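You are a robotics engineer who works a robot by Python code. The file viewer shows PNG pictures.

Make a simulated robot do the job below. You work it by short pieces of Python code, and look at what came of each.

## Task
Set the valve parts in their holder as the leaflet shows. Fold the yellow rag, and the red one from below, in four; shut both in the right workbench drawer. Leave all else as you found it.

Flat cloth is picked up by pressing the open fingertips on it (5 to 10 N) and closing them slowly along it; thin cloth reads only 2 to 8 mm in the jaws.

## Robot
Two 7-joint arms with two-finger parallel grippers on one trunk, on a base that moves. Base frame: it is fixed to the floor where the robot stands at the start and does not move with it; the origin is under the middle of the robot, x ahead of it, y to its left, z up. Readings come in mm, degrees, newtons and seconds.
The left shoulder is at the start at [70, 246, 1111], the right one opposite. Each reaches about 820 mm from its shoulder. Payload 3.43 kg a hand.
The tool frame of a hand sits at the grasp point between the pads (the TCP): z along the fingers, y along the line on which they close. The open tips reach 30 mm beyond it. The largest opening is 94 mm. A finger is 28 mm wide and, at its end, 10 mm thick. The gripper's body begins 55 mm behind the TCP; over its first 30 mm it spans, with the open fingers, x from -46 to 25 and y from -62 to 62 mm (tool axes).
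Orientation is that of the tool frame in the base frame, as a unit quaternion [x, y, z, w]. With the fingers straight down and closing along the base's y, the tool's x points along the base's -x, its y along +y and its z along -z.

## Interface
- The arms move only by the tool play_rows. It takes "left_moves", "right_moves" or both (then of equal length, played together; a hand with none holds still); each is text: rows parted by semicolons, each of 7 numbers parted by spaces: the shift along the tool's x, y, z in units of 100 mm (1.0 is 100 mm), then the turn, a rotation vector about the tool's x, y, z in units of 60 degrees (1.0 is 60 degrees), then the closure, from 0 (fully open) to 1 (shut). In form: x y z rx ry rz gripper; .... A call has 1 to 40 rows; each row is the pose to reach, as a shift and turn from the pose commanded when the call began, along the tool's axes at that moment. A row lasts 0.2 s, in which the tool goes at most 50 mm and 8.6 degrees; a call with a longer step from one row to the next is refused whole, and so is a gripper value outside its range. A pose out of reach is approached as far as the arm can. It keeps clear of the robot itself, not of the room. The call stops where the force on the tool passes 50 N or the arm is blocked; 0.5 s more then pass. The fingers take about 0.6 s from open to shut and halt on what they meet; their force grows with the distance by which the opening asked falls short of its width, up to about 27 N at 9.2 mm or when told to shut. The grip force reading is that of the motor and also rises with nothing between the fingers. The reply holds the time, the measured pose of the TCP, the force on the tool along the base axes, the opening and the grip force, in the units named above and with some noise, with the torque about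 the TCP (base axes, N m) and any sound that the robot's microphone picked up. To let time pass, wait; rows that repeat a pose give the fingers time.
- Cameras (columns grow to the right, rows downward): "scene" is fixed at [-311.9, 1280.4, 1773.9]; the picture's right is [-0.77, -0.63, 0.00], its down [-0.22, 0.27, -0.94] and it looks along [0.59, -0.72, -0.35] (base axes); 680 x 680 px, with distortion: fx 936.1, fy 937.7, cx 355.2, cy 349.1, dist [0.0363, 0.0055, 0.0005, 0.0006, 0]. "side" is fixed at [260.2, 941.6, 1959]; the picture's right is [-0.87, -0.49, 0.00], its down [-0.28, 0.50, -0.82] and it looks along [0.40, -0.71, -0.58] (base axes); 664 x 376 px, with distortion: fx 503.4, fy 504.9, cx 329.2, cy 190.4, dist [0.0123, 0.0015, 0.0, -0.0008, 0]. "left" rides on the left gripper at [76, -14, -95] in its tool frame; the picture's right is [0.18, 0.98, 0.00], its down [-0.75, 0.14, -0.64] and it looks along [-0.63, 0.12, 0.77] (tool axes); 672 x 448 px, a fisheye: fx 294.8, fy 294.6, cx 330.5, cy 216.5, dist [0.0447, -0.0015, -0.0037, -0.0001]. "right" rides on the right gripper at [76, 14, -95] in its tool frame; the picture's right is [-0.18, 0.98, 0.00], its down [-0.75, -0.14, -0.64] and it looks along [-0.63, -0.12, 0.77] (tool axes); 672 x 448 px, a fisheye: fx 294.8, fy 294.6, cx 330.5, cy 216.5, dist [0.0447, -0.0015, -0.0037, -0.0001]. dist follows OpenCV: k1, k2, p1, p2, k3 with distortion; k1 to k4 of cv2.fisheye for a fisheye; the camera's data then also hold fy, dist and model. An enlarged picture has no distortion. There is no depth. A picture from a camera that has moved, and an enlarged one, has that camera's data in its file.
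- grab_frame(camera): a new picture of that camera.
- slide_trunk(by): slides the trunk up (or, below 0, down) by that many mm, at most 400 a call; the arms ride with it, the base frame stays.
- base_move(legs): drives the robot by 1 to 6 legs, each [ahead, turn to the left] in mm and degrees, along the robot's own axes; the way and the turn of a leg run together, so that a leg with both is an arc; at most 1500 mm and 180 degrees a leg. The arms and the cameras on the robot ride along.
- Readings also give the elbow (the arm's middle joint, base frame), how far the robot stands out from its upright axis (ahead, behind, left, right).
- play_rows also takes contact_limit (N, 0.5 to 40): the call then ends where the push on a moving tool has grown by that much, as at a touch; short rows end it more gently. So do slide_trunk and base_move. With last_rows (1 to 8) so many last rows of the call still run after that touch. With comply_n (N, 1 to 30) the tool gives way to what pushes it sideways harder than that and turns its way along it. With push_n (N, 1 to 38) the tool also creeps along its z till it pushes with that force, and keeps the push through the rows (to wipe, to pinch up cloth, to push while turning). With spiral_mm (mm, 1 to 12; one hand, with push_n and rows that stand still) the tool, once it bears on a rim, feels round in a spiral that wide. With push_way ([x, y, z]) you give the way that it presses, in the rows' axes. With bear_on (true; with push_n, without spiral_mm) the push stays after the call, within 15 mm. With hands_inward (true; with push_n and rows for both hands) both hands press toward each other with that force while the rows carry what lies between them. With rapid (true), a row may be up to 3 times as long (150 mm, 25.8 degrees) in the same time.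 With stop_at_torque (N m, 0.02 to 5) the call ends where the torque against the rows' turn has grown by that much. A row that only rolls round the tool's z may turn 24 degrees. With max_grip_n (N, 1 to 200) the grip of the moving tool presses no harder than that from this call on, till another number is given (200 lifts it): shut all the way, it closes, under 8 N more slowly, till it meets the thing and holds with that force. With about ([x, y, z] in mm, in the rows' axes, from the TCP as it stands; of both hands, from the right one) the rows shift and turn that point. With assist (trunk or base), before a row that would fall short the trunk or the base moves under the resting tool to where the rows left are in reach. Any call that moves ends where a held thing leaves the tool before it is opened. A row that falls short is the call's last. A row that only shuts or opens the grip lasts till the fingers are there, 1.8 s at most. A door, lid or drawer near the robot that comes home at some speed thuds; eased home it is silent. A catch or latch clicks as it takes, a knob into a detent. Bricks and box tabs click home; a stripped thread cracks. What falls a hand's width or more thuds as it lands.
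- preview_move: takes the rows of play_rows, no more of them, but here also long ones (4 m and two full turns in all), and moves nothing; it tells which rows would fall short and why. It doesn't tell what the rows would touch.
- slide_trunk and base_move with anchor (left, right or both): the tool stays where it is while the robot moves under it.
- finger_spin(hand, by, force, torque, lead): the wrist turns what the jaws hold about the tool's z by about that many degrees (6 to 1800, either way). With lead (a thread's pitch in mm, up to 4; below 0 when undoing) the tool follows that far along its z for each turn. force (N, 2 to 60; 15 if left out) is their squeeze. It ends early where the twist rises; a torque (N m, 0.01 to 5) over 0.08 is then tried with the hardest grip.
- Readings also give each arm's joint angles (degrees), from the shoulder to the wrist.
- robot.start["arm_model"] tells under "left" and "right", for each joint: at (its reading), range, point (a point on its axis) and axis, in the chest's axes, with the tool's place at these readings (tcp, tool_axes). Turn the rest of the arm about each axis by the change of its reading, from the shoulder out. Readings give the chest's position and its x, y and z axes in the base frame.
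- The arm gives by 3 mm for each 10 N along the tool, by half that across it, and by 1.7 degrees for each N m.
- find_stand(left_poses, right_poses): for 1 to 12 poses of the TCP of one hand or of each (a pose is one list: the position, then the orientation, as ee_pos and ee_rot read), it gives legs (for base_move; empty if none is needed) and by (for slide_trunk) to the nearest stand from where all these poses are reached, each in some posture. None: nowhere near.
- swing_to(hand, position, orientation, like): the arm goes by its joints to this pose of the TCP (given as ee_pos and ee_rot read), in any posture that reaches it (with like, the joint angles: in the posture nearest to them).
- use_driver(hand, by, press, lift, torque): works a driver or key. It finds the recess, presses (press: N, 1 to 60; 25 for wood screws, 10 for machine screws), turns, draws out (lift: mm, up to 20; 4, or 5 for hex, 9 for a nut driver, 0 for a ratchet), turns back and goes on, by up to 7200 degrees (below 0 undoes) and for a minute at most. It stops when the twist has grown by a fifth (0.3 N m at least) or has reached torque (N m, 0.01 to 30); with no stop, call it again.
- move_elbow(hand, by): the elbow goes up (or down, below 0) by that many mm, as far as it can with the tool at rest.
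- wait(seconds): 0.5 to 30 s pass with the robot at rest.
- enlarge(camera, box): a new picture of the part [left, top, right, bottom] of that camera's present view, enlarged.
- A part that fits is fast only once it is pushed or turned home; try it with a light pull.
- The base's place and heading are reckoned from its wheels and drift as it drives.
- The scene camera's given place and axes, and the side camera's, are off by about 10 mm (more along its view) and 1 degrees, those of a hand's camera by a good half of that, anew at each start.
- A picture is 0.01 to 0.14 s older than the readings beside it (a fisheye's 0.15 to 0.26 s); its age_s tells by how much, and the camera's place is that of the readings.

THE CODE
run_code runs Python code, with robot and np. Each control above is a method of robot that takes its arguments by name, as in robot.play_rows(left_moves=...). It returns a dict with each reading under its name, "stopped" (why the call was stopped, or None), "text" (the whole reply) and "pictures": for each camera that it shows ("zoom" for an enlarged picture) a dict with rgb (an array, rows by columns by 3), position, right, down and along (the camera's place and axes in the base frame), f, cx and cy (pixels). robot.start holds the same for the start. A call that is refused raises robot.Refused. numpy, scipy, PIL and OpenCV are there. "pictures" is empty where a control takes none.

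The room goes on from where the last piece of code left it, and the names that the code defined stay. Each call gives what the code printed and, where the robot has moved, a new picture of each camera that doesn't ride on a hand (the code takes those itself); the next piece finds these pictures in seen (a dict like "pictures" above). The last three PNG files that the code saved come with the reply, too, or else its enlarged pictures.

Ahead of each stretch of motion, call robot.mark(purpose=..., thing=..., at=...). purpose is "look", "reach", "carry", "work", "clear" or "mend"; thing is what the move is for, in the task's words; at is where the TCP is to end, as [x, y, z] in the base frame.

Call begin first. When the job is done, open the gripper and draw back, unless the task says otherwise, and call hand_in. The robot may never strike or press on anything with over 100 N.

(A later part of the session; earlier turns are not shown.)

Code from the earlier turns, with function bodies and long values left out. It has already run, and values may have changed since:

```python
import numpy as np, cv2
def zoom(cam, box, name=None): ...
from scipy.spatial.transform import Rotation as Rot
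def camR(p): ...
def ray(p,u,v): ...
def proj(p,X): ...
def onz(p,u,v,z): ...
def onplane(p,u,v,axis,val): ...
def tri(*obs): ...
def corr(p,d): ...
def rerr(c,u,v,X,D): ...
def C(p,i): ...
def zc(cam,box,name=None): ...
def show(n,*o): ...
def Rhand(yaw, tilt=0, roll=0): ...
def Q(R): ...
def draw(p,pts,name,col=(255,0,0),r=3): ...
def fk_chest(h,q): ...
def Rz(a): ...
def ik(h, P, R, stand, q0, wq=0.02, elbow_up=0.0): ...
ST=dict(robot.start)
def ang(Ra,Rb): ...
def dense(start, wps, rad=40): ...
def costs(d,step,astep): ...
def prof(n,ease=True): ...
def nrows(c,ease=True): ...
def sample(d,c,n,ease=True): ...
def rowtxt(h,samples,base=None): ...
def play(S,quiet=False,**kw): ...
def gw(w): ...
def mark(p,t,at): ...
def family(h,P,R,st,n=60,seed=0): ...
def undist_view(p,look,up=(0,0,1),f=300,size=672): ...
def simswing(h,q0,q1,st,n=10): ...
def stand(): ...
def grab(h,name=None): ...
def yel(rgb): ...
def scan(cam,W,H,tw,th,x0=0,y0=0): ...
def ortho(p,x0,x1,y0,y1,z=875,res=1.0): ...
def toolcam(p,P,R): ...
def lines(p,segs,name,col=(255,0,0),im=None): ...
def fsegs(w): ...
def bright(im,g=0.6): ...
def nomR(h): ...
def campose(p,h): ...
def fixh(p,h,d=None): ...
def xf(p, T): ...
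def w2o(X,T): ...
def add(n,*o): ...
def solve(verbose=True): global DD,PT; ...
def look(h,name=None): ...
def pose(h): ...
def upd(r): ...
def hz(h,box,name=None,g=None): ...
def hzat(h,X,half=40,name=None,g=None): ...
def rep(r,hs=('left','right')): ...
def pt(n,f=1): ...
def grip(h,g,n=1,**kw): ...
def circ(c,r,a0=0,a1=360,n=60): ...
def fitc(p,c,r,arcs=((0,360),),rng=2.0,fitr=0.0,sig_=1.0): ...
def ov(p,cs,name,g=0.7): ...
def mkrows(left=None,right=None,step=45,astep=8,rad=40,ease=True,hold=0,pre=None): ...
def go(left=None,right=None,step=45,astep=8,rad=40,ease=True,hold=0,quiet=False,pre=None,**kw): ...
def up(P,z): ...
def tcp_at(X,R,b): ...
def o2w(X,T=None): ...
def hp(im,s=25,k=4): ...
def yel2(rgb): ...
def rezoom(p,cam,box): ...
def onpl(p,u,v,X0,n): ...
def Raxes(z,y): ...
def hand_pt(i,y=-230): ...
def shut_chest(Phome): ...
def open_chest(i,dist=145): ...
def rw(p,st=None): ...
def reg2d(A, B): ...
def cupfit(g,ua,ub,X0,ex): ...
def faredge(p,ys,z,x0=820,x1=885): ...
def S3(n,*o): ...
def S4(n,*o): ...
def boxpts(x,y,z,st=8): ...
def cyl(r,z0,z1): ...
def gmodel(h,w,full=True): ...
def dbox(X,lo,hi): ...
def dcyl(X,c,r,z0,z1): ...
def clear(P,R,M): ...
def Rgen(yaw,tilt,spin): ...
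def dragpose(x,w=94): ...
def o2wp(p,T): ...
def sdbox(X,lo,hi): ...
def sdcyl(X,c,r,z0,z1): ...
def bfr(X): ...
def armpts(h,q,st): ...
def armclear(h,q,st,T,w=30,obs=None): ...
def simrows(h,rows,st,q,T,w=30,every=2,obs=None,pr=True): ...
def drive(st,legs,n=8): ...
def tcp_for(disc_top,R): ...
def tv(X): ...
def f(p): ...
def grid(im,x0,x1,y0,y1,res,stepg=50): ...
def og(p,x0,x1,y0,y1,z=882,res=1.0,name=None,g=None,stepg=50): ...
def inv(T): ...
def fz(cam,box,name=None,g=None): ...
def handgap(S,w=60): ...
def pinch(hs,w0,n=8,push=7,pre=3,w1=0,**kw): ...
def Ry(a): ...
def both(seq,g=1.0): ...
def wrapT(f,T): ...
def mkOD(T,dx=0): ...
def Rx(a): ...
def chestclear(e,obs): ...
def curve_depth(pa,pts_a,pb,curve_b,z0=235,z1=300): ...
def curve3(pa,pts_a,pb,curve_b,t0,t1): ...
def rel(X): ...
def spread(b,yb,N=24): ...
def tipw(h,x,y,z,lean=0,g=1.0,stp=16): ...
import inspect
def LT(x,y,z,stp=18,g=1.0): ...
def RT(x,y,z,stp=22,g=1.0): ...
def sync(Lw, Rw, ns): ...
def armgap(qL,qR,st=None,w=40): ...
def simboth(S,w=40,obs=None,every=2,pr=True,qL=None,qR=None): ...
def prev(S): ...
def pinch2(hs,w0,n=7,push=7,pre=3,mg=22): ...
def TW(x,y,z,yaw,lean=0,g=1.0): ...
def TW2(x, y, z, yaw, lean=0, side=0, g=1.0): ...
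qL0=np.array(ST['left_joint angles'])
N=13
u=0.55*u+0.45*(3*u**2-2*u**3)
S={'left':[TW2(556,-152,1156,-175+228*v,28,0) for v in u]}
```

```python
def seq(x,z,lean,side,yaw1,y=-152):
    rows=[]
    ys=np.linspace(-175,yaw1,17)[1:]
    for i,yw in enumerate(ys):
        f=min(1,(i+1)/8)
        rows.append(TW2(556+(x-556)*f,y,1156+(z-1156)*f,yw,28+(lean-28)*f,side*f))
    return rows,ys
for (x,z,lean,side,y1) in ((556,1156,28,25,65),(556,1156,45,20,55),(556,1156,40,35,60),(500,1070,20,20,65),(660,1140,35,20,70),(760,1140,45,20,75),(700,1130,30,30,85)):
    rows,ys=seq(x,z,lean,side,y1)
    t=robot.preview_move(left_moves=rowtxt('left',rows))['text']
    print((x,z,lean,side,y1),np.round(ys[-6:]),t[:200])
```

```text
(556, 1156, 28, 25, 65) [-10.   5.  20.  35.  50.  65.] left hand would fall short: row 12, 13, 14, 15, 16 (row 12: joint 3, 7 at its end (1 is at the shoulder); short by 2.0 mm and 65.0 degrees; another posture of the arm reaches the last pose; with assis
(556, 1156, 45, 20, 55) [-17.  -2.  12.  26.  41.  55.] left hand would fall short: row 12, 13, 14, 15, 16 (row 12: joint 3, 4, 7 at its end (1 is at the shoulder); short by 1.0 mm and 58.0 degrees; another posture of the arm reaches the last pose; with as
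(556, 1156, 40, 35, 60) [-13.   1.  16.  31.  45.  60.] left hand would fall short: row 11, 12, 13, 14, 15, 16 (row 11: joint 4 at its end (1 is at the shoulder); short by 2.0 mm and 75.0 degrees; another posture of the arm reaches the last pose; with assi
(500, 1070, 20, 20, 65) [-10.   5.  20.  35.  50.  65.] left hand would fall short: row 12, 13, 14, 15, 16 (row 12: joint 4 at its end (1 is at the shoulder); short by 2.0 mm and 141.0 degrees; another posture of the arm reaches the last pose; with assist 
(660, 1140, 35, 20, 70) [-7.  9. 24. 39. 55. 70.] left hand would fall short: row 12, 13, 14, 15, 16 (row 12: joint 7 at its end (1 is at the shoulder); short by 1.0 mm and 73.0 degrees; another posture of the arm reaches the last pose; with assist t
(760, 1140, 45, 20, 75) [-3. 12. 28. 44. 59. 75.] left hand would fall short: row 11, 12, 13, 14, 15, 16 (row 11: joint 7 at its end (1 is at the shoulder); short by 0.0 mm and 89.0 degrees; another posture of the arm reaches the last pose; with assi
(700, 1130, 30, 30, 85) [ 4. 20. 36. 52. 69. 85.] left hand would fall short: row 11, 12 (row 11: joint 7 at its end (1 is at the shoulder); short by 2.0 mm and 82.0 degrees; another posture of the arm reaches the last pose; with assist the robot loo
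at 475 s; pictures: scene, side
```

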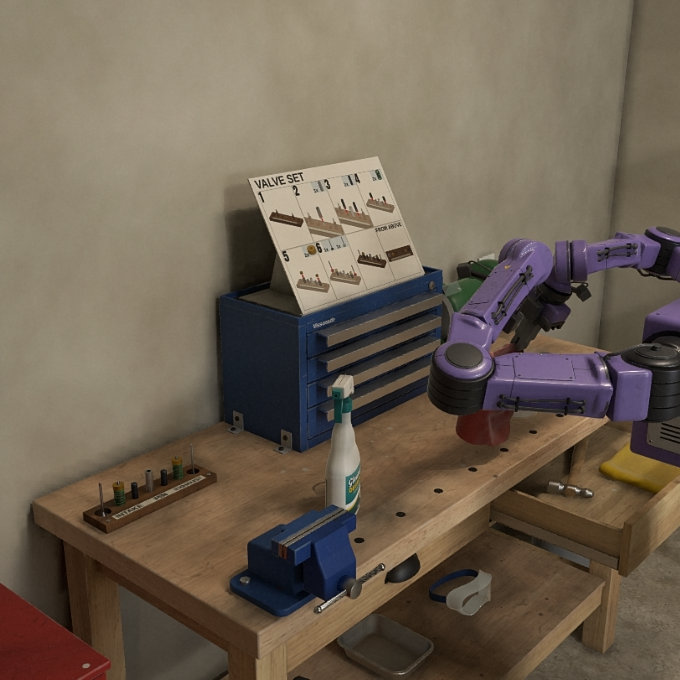

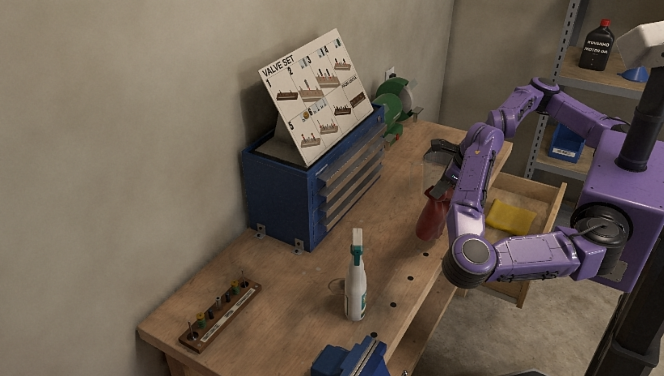

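```python
ang=228*u
txt='; '.join(f'0 0 0 0 0 {-a/60:.4f} 1' for a in ang)
print(robot.preview_move(left_moves=txt)['text'])
```

```text
every row is in reach
at 475 s; pictures: scene, side
```

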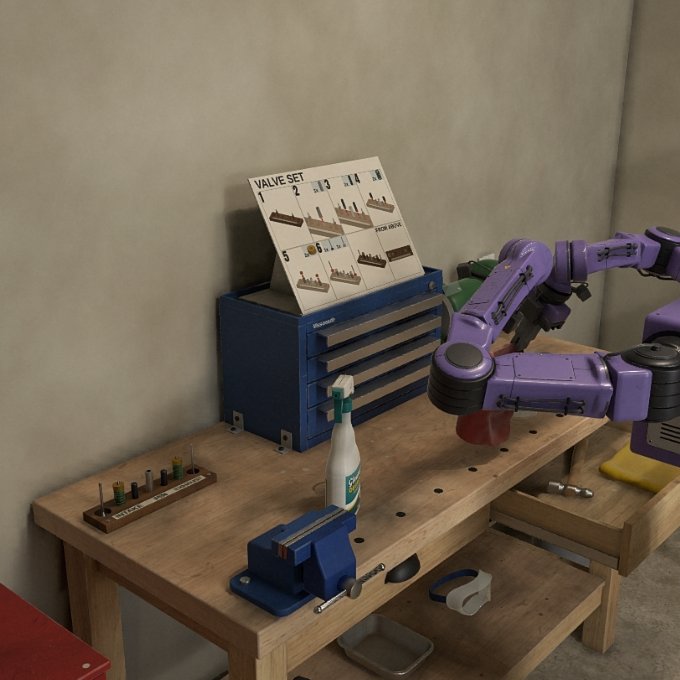

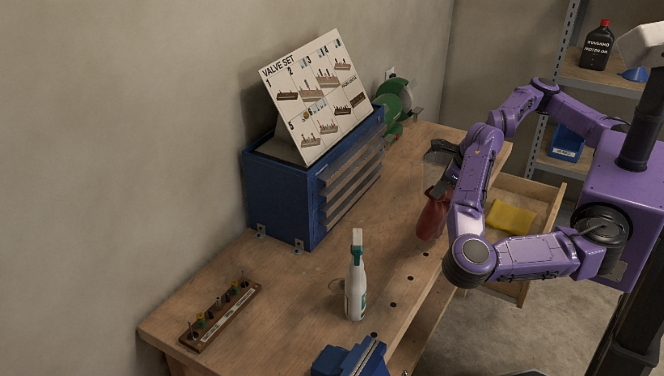

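```python
ang=220*u
txt='; '.join(f'0 0 0 0 0 {-a/60:.4f} 1' for a in ang)
mark('mend','red rag',pose('left')[0])
r=upd(robot.play_rows(left_moves=txt)); rep(r)
pl=look('left','l.png'); pr=look('right','r.png')
zs=fz('scene',[410,330,590,520],'s1.png',1.2)
```

```text
t 478.3 stopped: None
  left [543.27, -152.11, 1182.36] z [0.472, -0.0, -0.882] w 2.8 gf 16.4 F [7.7, -3.9, 1.4] M [0.54, 1.12, 0.39] elb [352.0, 168.0, 1326.0] q [ 117.   51.   84.  126.  -62. -104.  154.]
  right [538.77, -321.58, 1149.28] z [0.462, -0.005, -0.887] w 3.4 gf 26.8 F [-2.9, 1.5, 0.6] M [-0.11, -0.26, -0.02] elb [408.0, -651.0, 1281.0] q [  99.   30.   96.  118.  -67. -115.   44.]
  | left joints allow a turn about the tool's z of: [350.0, -20.0]
  chest [85.9, -277.7, 1235.1]
at 480 s; pictures: scene, side, l.png, r.png, s1.png
```

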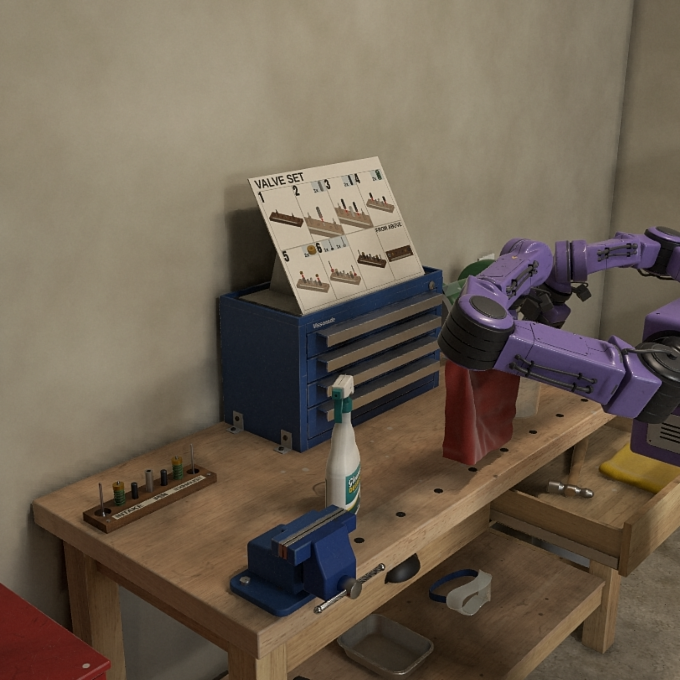

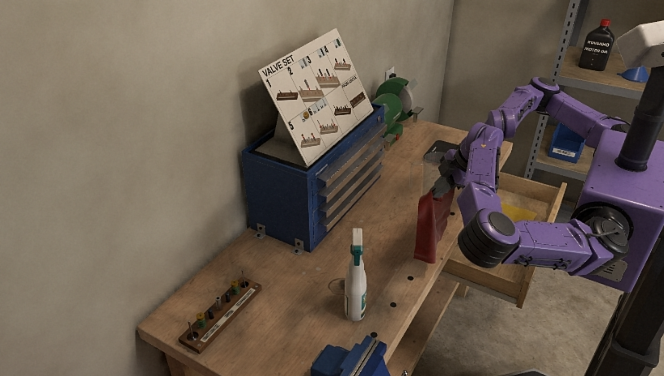

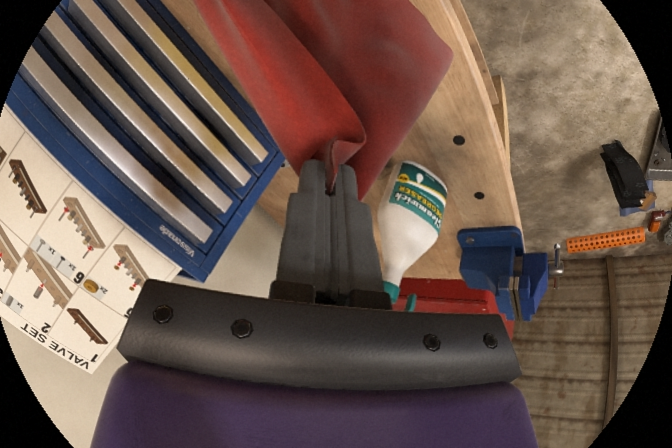

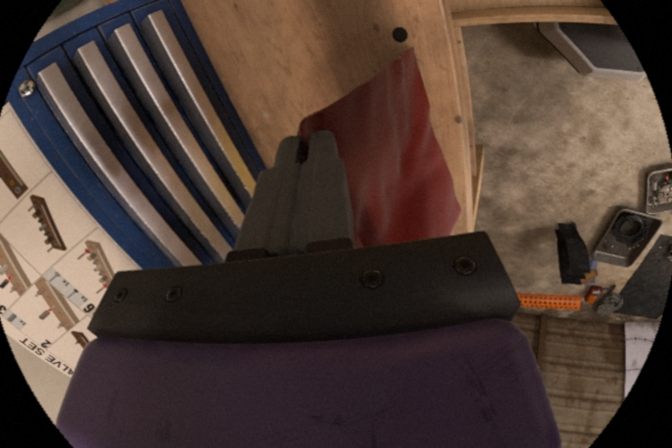

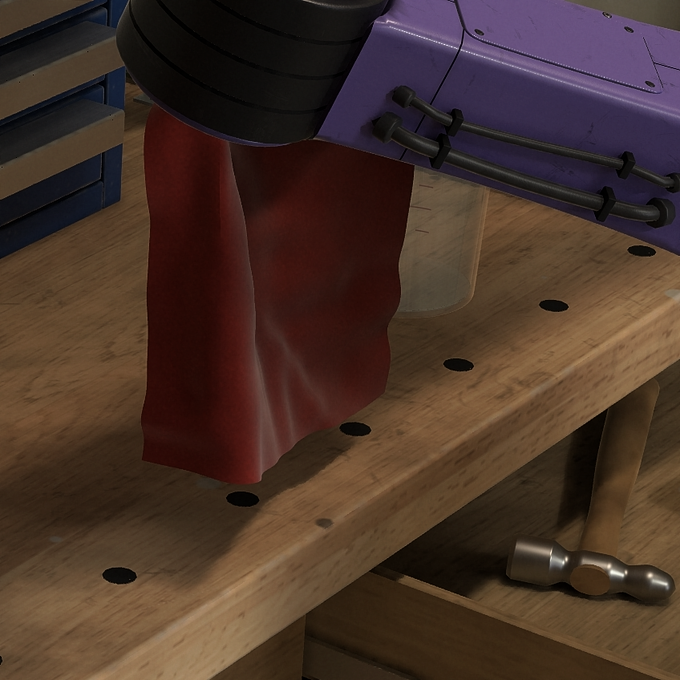

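```python
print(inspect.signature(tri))
zs=fz('scene',[430,400,530,490],'s1.png',1.3)
zd=fz('side',[400,215,460,275],'s2.png',1.5)
zl=hz('left',[330,0,500,130],'lz.png',1.0)
print(zs['rgb'].shape,zd['rgb'].shape)
```

```text
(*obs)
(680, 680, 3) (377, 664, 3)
at 481 s; pictures: s1.png, s2.png, lz.png
```

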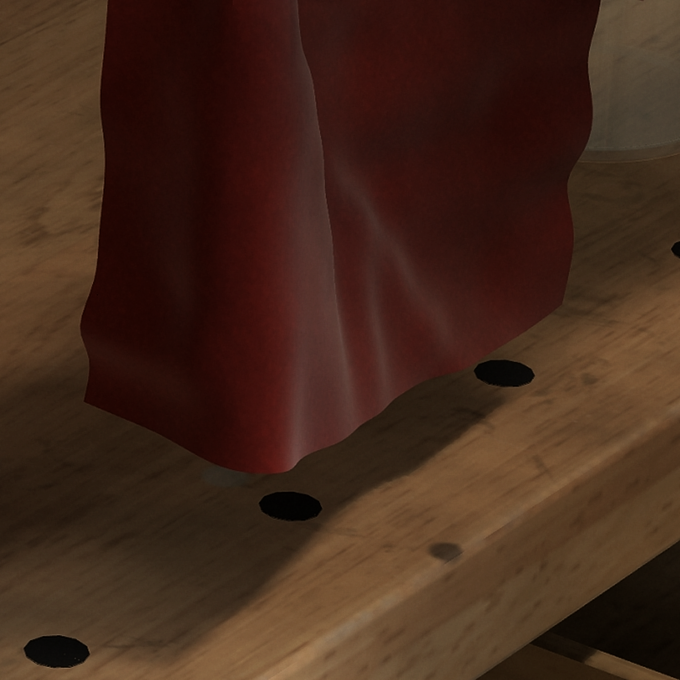

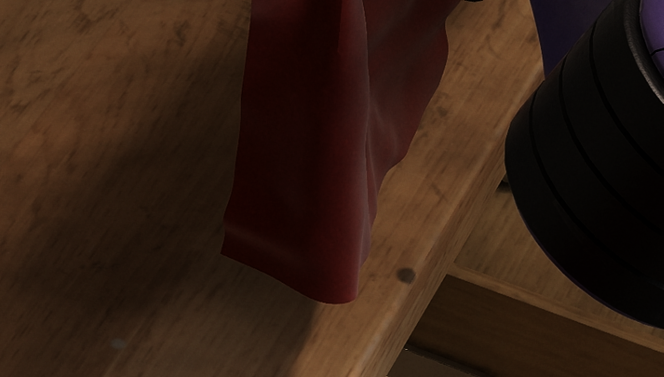

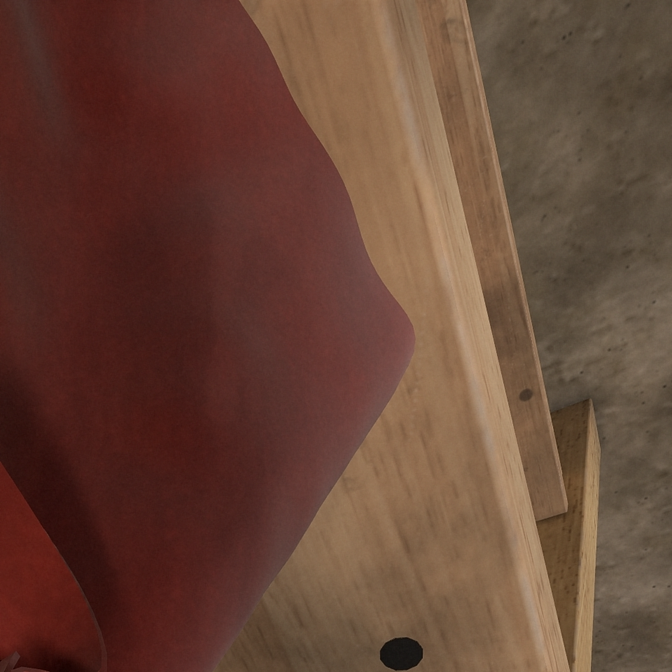

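```python
print('TR',tri((zs,85,403),(zd,221,253)))
print('bend',tri((zs,283,472),(zd,345,303),(zl,415,335)))
pr=look('right')
print('FR',tri((zs,563,304),(pr,413,46)))
for z in (895,905,915): print(z,onz(zs,85,403,z),onz(zs,283,472,z),onz(zs,563,304,z))
```

```text
TR (array([ 585.7, -115.9,  944.5]), [0.12131265539174219, 0.12131265539175756])
bend (array([ 523.7, -120. ,  940.1]), [2.7178989336650554, 2.245371226853303, 0.7080986222767303])
FR (array([ 550.2, -322.6,  913. ]), [2.5917929542389233, 2.591792954238859])
895 [ 641.2 -199.7  895. ] [ 569.7 -199.8  895. ] [ 565.6 -355.7  895. ]
905 [ 630.  -182.8  905. ] [ 559.3 -182.9  905. ] [ 555.3 -336.9  905. ]
915 [ 618.8 -165.8  915. ] [ 548.9 -165.9  915. ] [ 545.  -318.2  915. ]
at 481 s; pictures: none, as the robot has not moved
```

```python
Lw=[TW2(556,-138,1142,60,19,9),TW2(556,-124,1128,77,8,19)]
Rw=[TW2(552,-309,1125,80,28,-2),TW2(552,-296,1124,80,28,-4)]
S=sync(Lw,Rw,[3,3])
qL,qR=simboth(S,every=1,w=10); prev(S)
print()
for lx,rx,lz,rz,yw,dy in ((600,596,1060,1056,83,-20),(680,676,990,986,92,-28),(760,750,925,922,100,-28)):
    qL,qR=simboth({'left':[TW2(lx,-124+dy,lz,yw,12,19)],'right':[TW2(rx,-296+dy,rz,80,28,0)]},w=10,qL=qL,qR=qR)
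```

```text
0 [[544, -147, 1179], [538, -319, 1150]] e 0 0 gap 26 (193, 'bottle') (181, 'jug') [116, 52, 85, 126, -61, -102, 156] [99, 30, 96, 118, -68, -114, 44]
1 [[545, -141, 1175], [538, -315, 1151]] e 0 0 gap 28 (187, 'bottle') (185, 'jug') [115, 55, 85, 125, -59, -99, 157] [99, 30, 96, 118, -68, -114, 44]
2 [[546, -134, 1170], [538, -310, 1151]] e 0 0 gap 37 (179, 'bottle') (189, 'jug') [114, 57, 85, 124, -56, -96, 159] [99, 29, 96, 118, -69, -113, 44]
3 [[548, -126, 1165], [538, -305, 1151]] e 0 0 gap 52 (166, 'bottle') (193, 'jug') [113, 60, 85, 121, -52, -94, 160] [98, 29, 97, 118, -69, -113, 44]
4 [[550, -119, 1160], [538, -301, 1151]] e 0 0 gap 66 (150, 'bottle') (196, 'jug') [111, 61, 85, 119, -48, -93, 161] [98, 28, 97, 117, -70, -112, 44]
5 [[552, -114, 1156], [538, -298, 1150]] e 0 0 gap 76 (136, 'bottle') (198, 'jug') [110, 63, 84, 117, -45, -91, 162] [98, 28, 97, 117, -70, -112, 45]
every row is in reach

0 [[594, -134, 1088], [582, -316, 1082]] e 0 0 gap 65 (122, 'bottle') (139, 'jug') [102, 57, 81, 113, -61, -78, 164] [90, 28, 92, 112, -83, -107, 36]
0 [[674, -142, 1018], [662, -324, 1012]] e 0 0 gap 72 (57, 'bottle') (75, 'jug') [93, 45, 80, 92, -65, -70, 160] [82, 24, 90, 94, -96, -93, 19]
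0 [[754, -142, 953], [736, -324, 948]] e 0 0 gap 80 (22, 'bottle') (33, 'jug') [84, 30, 82, 62, -61, -67, 151] [77, 14, 89, 69, -103, -78, 3]
at 481 s; pictures: scene, side
```

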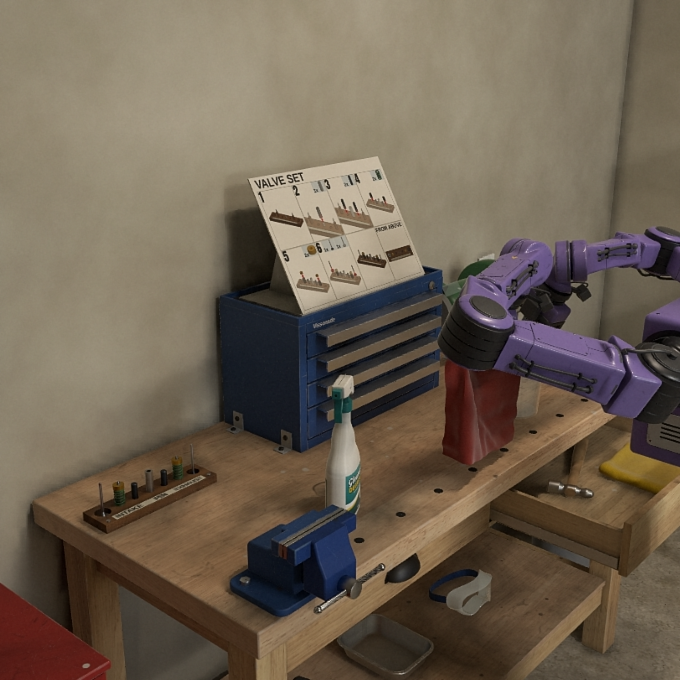

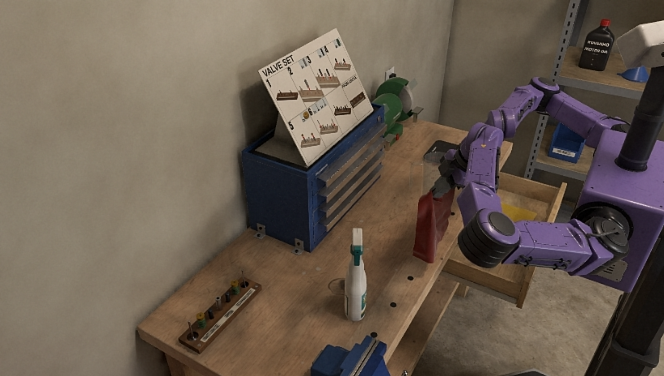

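```python
Lw=[TW2(556,-138,1145,60,19,9),TW2(556,-123,1134,77,8,19)]
S=sync(Lw,Rw,[3,3])
r=play(S)
zs=fz('scene',[420,390,530,500],'s1.png',1.3)
zd=fz('side',[390,200,470,280],'s2.png',1.5)
pl=look('left','l.png')
```

```text
Traceback (most recent call last):
  File "code251", line 3, in <module>
    r=play(S)
  File "code19", line 69, in play
    r=upd(robot.play_rows(**{h+'_moves':rowtxt(h,S[h]) for h in S},**kw))
          ~~~~~~~~~~~~~~~^^^^^^^^^^^^^^^^^^^^^^^^^^^^^^^^^^^^^^^^^^^^^^^
Refused: row 3 steps farther than a row can; nothing moved
at 481 s; pictures: scene, side
```

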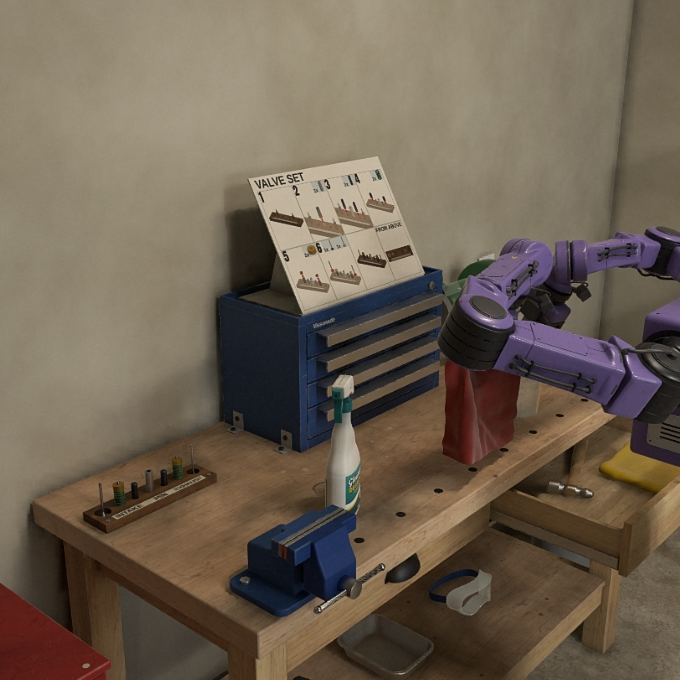

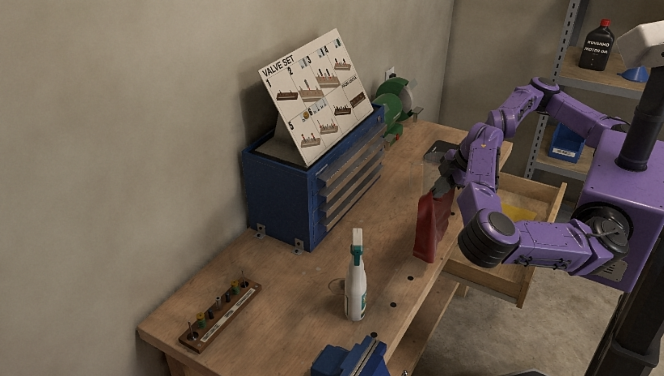

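```python
S=sync(Lw,Rw,[4,4])
r=play(S)
zs=fz('scene',[420,390,530,500],'s1.png',1.3)
zd=fz('side',[390,200,470,280],'s2.png',1.5)
pl=look('left','l.png')
```

```text
t 483.3 stopped: None
  left [551.55, -113.27, 1161.84] z [0.137, -0.323, -0.936] w 2.8 gf 16.7 F [8.7, -3.2, 7.0] M [0.77, 1.32, -0.14] elb [317.0, 207.0, 1291.0] q [112.  62.  84. 116. -44. -92. 161.]
  right [537.82, -298.34, 1150.49] z [0.473, 0.065, -0.879] w 3.4 gf 26.3 F [-2.9, 0.9, 0.7] M [-0.07, -0.26, -0.02] elb [413.0, -642.0, 1277.0] q [  98.   28.   97.  117.  -71. -111.   44.]
  | left joints allow a turn about the tool's z of: [360.0, -10.0]
  | right joints allow a turn about the tool's z of: [180.0, -230.0]
  chest [85.9, -277.7, 1234.2]
at 484 s; pictures: scene, side, s1.png, s2.png, l.png
```

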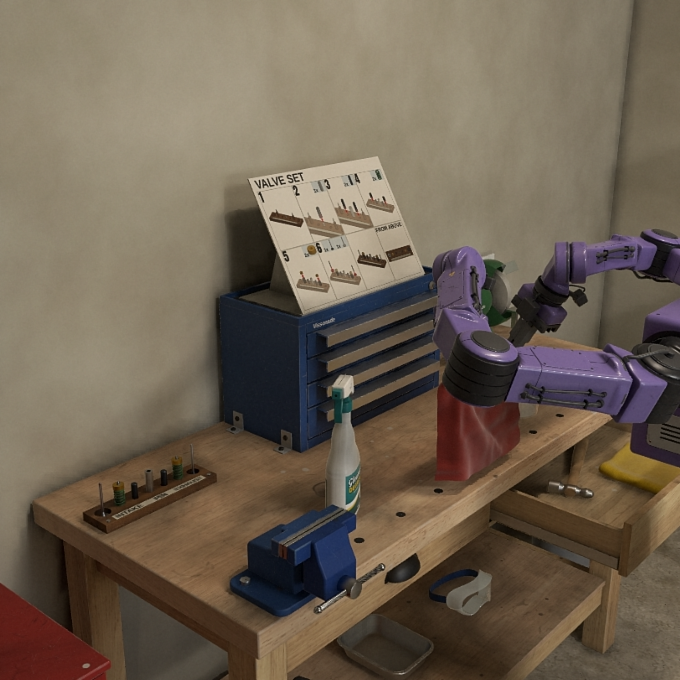

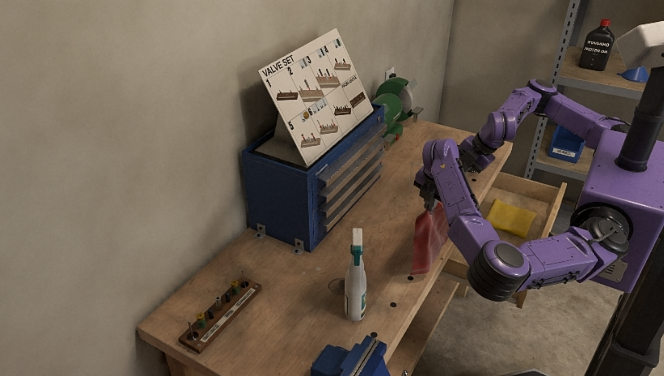

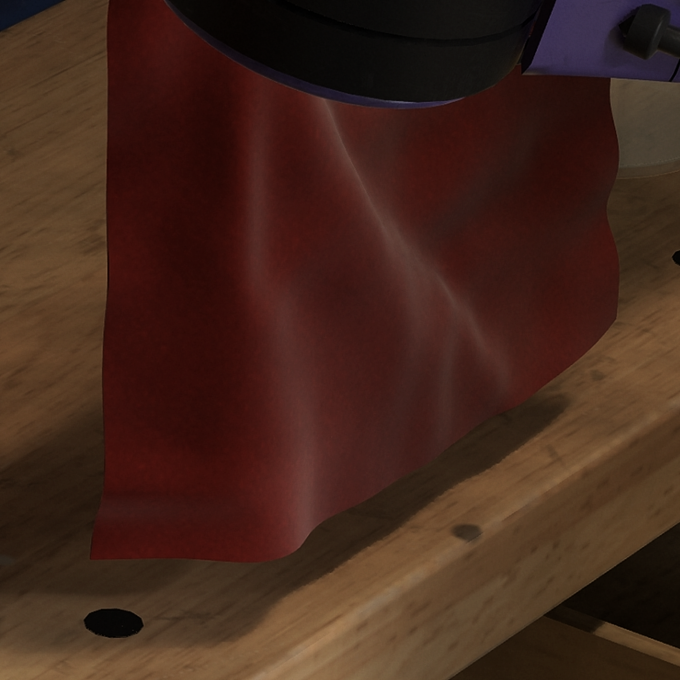

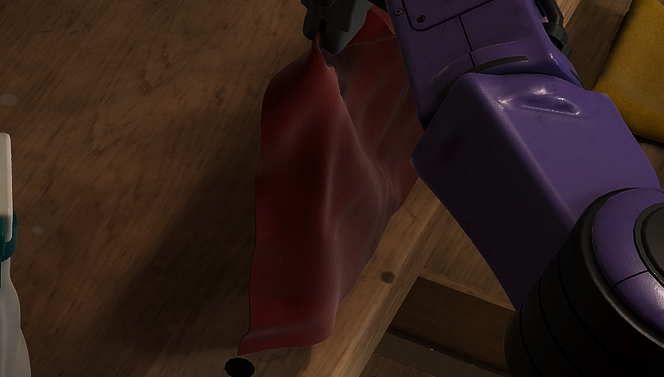

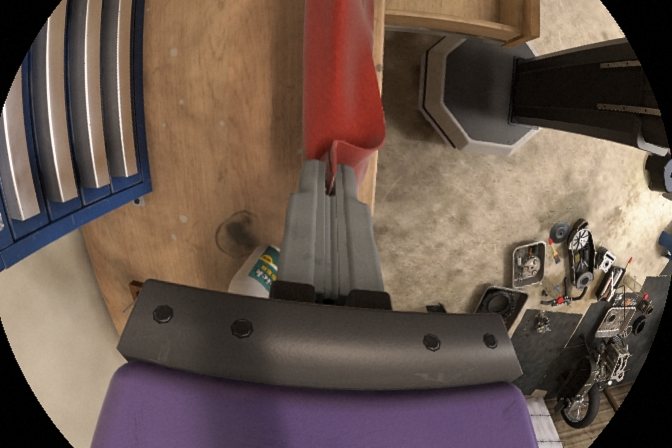

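```python
print('TR',tri((zs,90,559),(zd,238,353)),'bend',tri((zs,290,555),(zd,328,340)))
for z in (895,905,915): print(z,onz(zs,617,320,z))
Lw=[TW2(585,-128,1112,79,9,18),TW2(630,-143,1060,84,12,16),TW2(690,-150,998,90,15,12)]
Rw=[TW2(582,-301,1104,80,28,-3),TW2(626,-316,1052,80,28,-1),TW2(684,-323,990,80,28,0)]
S=sync(Lw,Rw,[3,4,4])
qL,qR=simboth(S,every=2,w=10); prev(S)
qL,qR=simboth({'left':[TW2(770,-150,925,95,18,8)],'right':[TW2(758,-323,920,80,28,0)]},w=10,qL=qL,qR=qR)
```

```text
TR (array([571.3, -70.4, 910.5]), [0.3011487035535316, 0.30114870355380197]) bend (array([ 526.8, -112.7,  908.7]), [1.8429226373336014, 1.8429226373336236])
895 [ 548.9 -356.5  895. ]
905 [ 538.8 -337.8  905. ]
915 [ 528.6 -319.   915. ]
0 [[557, -114, 1158], [544, -299, 1148]] e 0 0 gap 76 (136, 'bottle') (194, 'jug') [111, 62, 83, 116, -45, -91, 162] [98, 28, 96, 116, -71, -111, 43]
2 [[575, -118, 1145], [563, -301, 1135]] e 0 0 gap 72 (130, 'bottle') (179, 'jug') [109, 59, 83, 113, -48, -89, 161] [96, 28, 96, 113, -74, -110, 40]
4 [[600, -126, 1118], [588, -309, 1109]] e 0 0 gap 67 (127, 'bottle') (154, 'jug') [106, 56, 81, 109, -54, -85, 162] [92, 28, 95, 110, -80, -107, 35]
6 [[628, -136, 1083], [616, -317, 1074]] e 0 0 gap 61 (112, 'bottle') (129, 'jug') [103, 51, 79, 104, -61, -80, 163] [88, 27, 93, 105, -86, -103, 29]
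8 [[659, -141, 1050], [647, -321, 1041]] e 0 0 gap 57 (90, 'bottle') (103, 'jug') [99, 46, 78, 98, -66, -76, 164] [84, 25, 93, 98, -92, -98, 23]
10 [[682, -144, 1026], [670, -323, 1016]] e 0 0 gap 54 (74, 'bottle') (76, 'jug') [97, 41, 77, 92, -69, -74, 164] [82, 23, 92, 92, -96, -94, 18]
every row is in reach
0 [[761, -146, 953], [744, -323, 946]] e 0 0 gap 48 (42, 'toolchest') (35, 'jug') [88, 27, 76, 66, -74, -66, 157] [76, 13, 90, 66, -103, -78, 1]
at 484 s; pictures: scene, side
```

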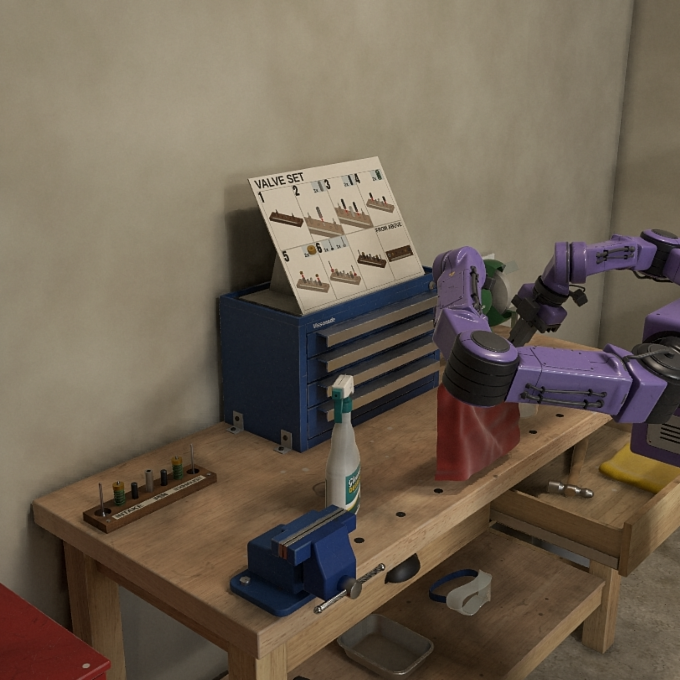

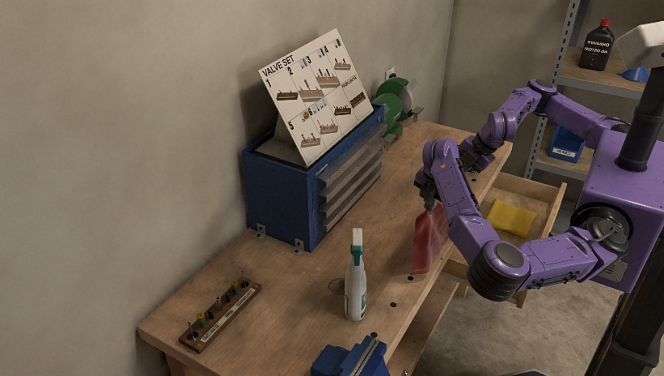

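```python
mark('mend','red rag',[744,-323,946])
r=play(S)
zs=fz('scene',[390,390,530,510],'s1.png',1.3)
zd=fz('side',[370,200,470,290],'s2.png',1.5)
pr=look('right','r.png')
```

```text
t 486.2 stopped: None
  left [681.98, -143.98, 1026.21] z [0.263, -0.201, -0.943] w 2.8 gf 16.5 F [10.0, -3.2, 6.7] M [0.68, 1.63, 0.03] elb [400.0, 133.0, 1251.0] q [ 96.  42.  78.  92. -70. -74. 165.]
  right [669.68, -323.67, 1016.1] z [0.469, 0.001, -0.883] w 3.4 gf 27.2 F [-3.1, 1.5, 0.9] M [-0.14, -0.27, -0.05] elb [422.0, -619.0, 1191.0] q [ 81.  23.  93.  92. -96. -94.  18.]
  | left joints allow a turn about the tool's z of: [340.0, -10.0]
  | right joints allow a turn about the tool's z of: [150.0, -190.0]
  chest [86.4, -277.8, 1234.5]
at 486 s; pictures: scene, side, s1.png, s2.png, r.png
```

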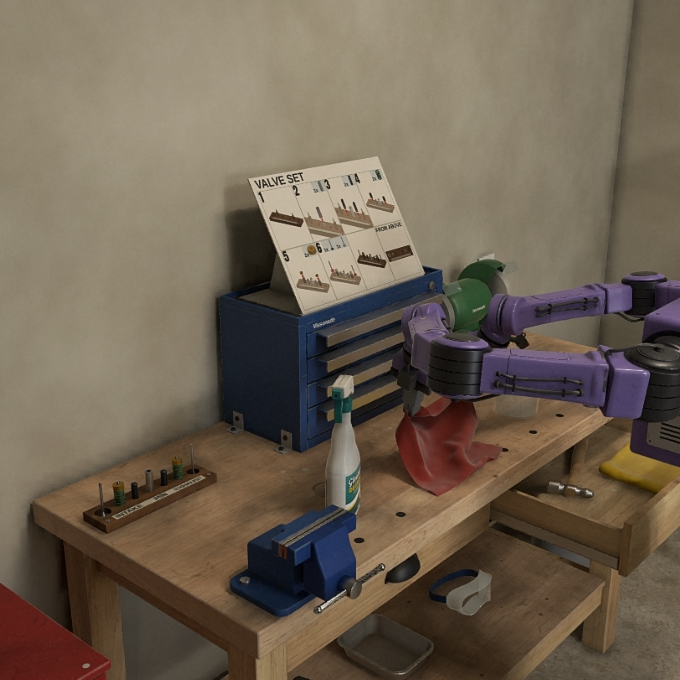

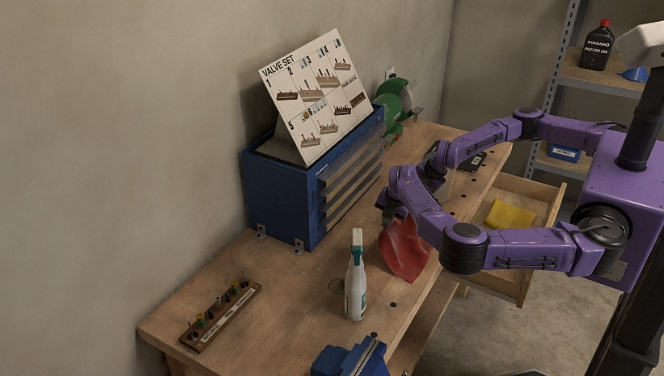

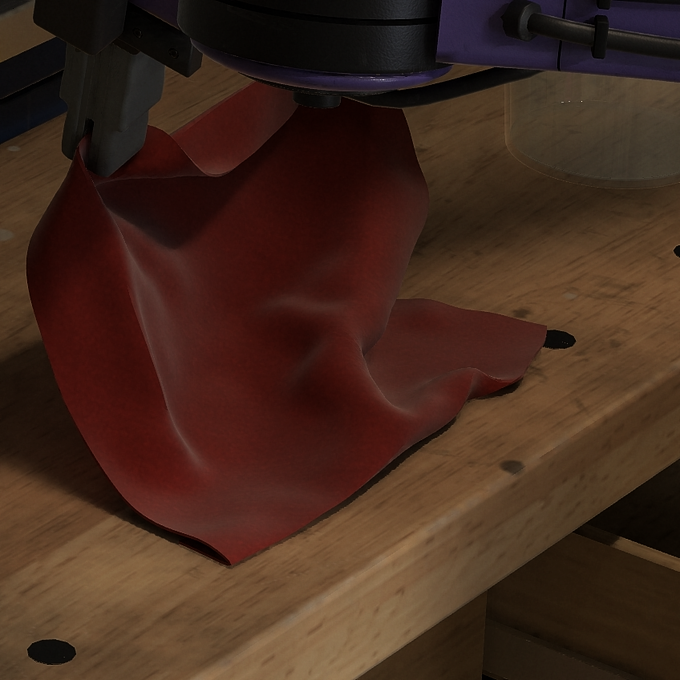

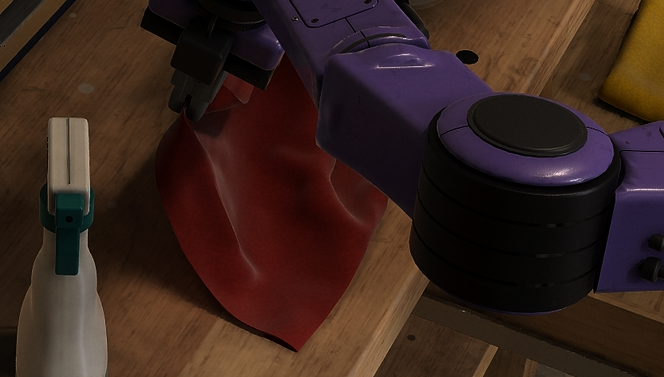

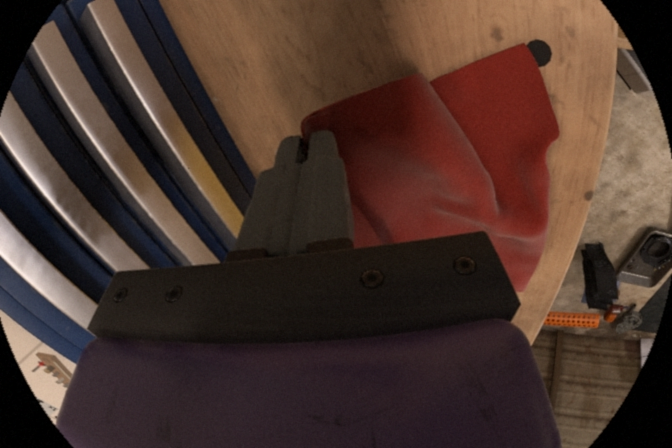

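```python
z1=fz('scene',[410,470,450,500],'s1.png',1.5)
z2=fz('side',[390,262,430,290],'s2.png',1.7)
print('tip',tri((zs,231,563),(zd,297,351)), onz(zs,231,563,881))
print('FR',onz(zs,547,325,881),onz(pr,526,43,881))
pl=look('left','l.png')
```

```text
tip (array([562.7, -69.4, 879.9]), [0.22990277455895888, 0.22990277455887306]) [561.6 -68.2 881. ]
FR [ 578.3 -336.4  881. ] [ 581.  -338.3  881. ]
at 486 s; pictures: s1.png, s2.png, l.png
```

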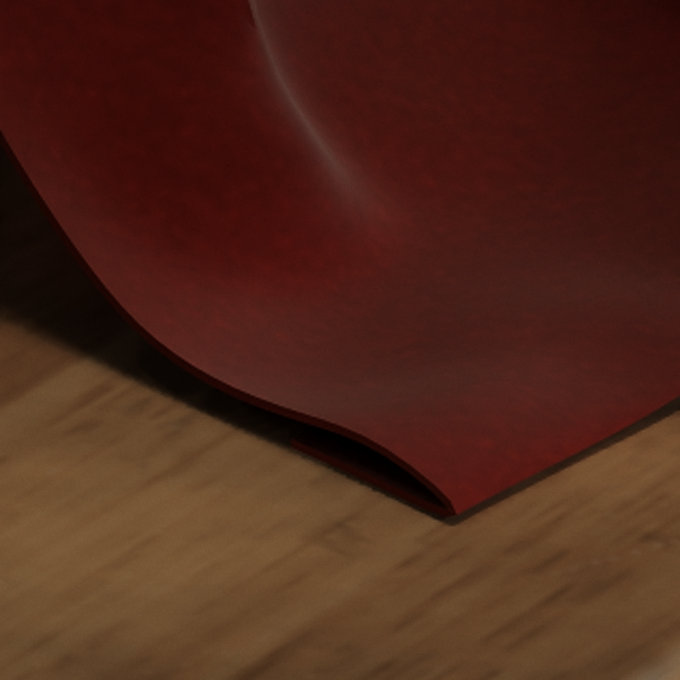

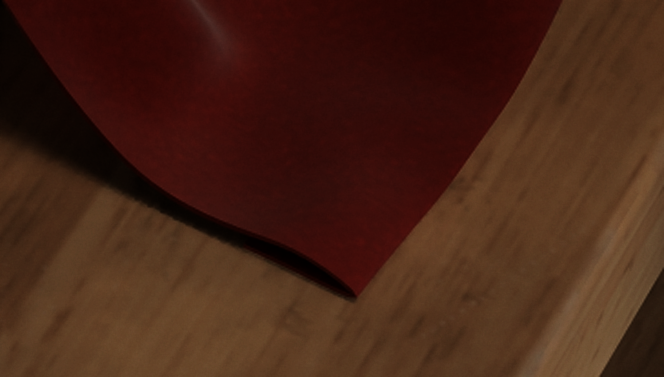

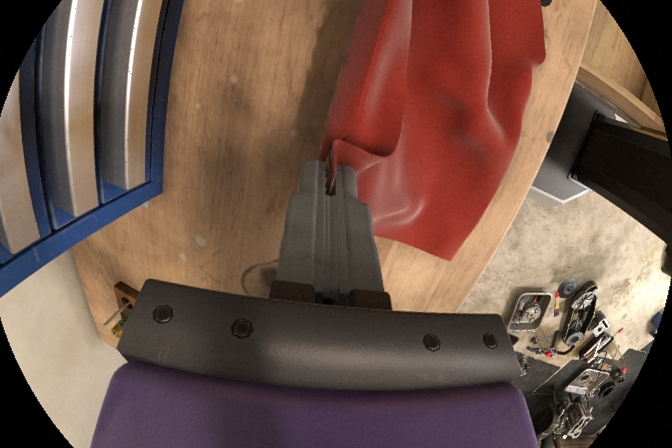

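```python
Lw=[TW2(620,-148,1085,82,11,16),TW2(540,-146,1136,74,8,19),TW2(478,-146,1118,68,5,19),TW2(470,-146,1072,68,5,19)]
Rw=[TW2(616,-325,1077,80,26,0),TW2(537,-326,1128,80,22,0),TW2(476,-328,1110,80,16,0),TW2(468,-328,1064,80,14,0)]
S=sync(Lw,Rw,[3,3,3,3])
qL,qR=simboth(S,every=2,w=10); prev(S)
def maxstep(S):
    for h in S:
        P0,R0=pose(h); Ps=np.array([P0]+[s[0] for s in S[h]]); Rs=[R0]+[s[1] for s in S[h]]
        print(h,'max mm',np.linalg.norm(np.diff(Ps,axis=0),axis=1).max().round(1),'max deg',max(np.degrees(Rot.from_matrix(a.T@b).magnitude()) for a,b in zip(Rs,Rs[1:])).round(1))
maxstep(S)
```

```text
0 [[669, -143, 1047], [657, -324, 1037]] e 0 0 gap 56 (85, 'bottle') (96, 'jug') [98, 44, 79, 95, -67, -77, 165] [83, 25, 94, 95, -92, -98, 21]
2 [[628, -141, 1100], [616, -325, 1091]] e 0 0 gap 60 (123, 'bottle') (127, 'jug') [103, 50, 81, 104, -59, -83, 164] [89, 28, 95, 104, -81, -106, 28]
4 [[567, -137, 1152], [557, -326, 1143]] e 0 0 gap 66 (154, 'bottle') (165, 'jug') [109, 57, 85, 114, -49, -90, 164] [99, 30, 95, 113, -66, -113, 38]
6 [[505, -136, 1160], [496, -327, 1152]] e 0 0 gap 69 (176, 'bottle') (196, 'jug') [112, 64, 86, 126, -44, -92, 164] [104, 32, 95, 122, -55, -115, 46]
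8 [[473, -136, 1141], [466, -328, 1133]] e 0 0 gap 66 (187, 'bottle') (204, 'jug') [110, 67, 86, 132, -45, -91, 162] [103, 33, 94, 126, -53, -113, 49]
10 [[468, -136, 1112], [461, -328, 1105]] e 0 0 gap 66 (182, 'bottle') (197, 'jug') [107, 69, 84, 135, -51, -87, 161] [100, 33, 92, 127, -57, -112, 49]
11 [[467, -136, 1100], [461, -328, 1093]] e 0 0 gap 66 (180, 'bottle') (194, 'jug') [106, 69, 83, 135, -53, -85, 161] [98, 33, 91, 127, -59, -111, 49]
every row is in reach
left max mm 41.7 max deg 3.6
right max mm 41.7 max deg 2.5
at 486 s; pictures: scene, side
```

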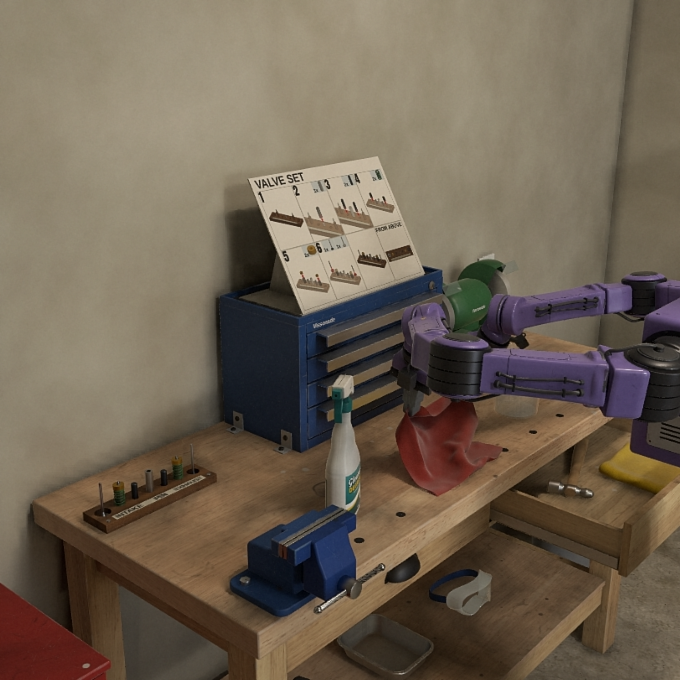

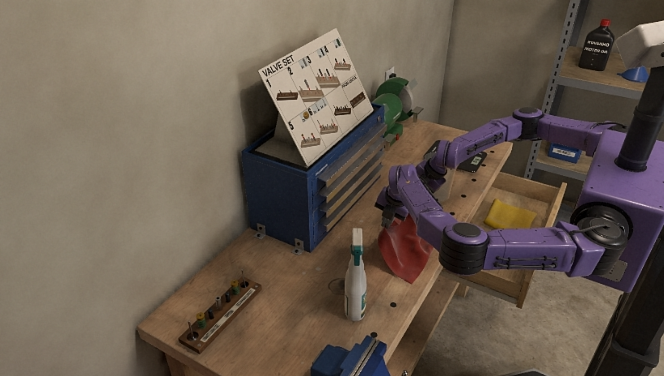

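```python
S=sync(Lw,Rw,[4,4,3,3])
mark('mend','red rag',S['right'][-1][0])
r=play(S)
zs=fz('scene',[450,400,600,550],'s1.png',1.3)
pl=look('left','l.png'); pr=look('right','r.png')
```

```text
t 489.6 stopped: None
  left [467.7, -135.73, 1101.48] z [0.082, -0.328, -0.941] w 2.8 gf 16.6 F [9.0, -3.1, 7.0] M [0.69, 1.35, -0.18] elb [295.0, 223.0, 1269.0] q [107.  69.  82. 135. -52. -85. 160.]
  right [460.68, -327.41, 1093.21] z [0.243, -0.001, -0.97] w 3.4 gf 27.0 F [-3.0, 3.4, 0.5] M [-0.3, -0.37, -0.07] elb [405.0, -662.0, 1267.0] q [  97.   33.   92.  127.  -59. -112.   49.]
  | left joints allow a turn about the tool's z of: [340.0, -10.0]
  | right joints allow a turn about the tool's z of: [190.0, -250.0]
  chest [85.7, -277.7, 1234.7]
at 491 s; pictures: scene, side, s1.png, l.png, r.png
```

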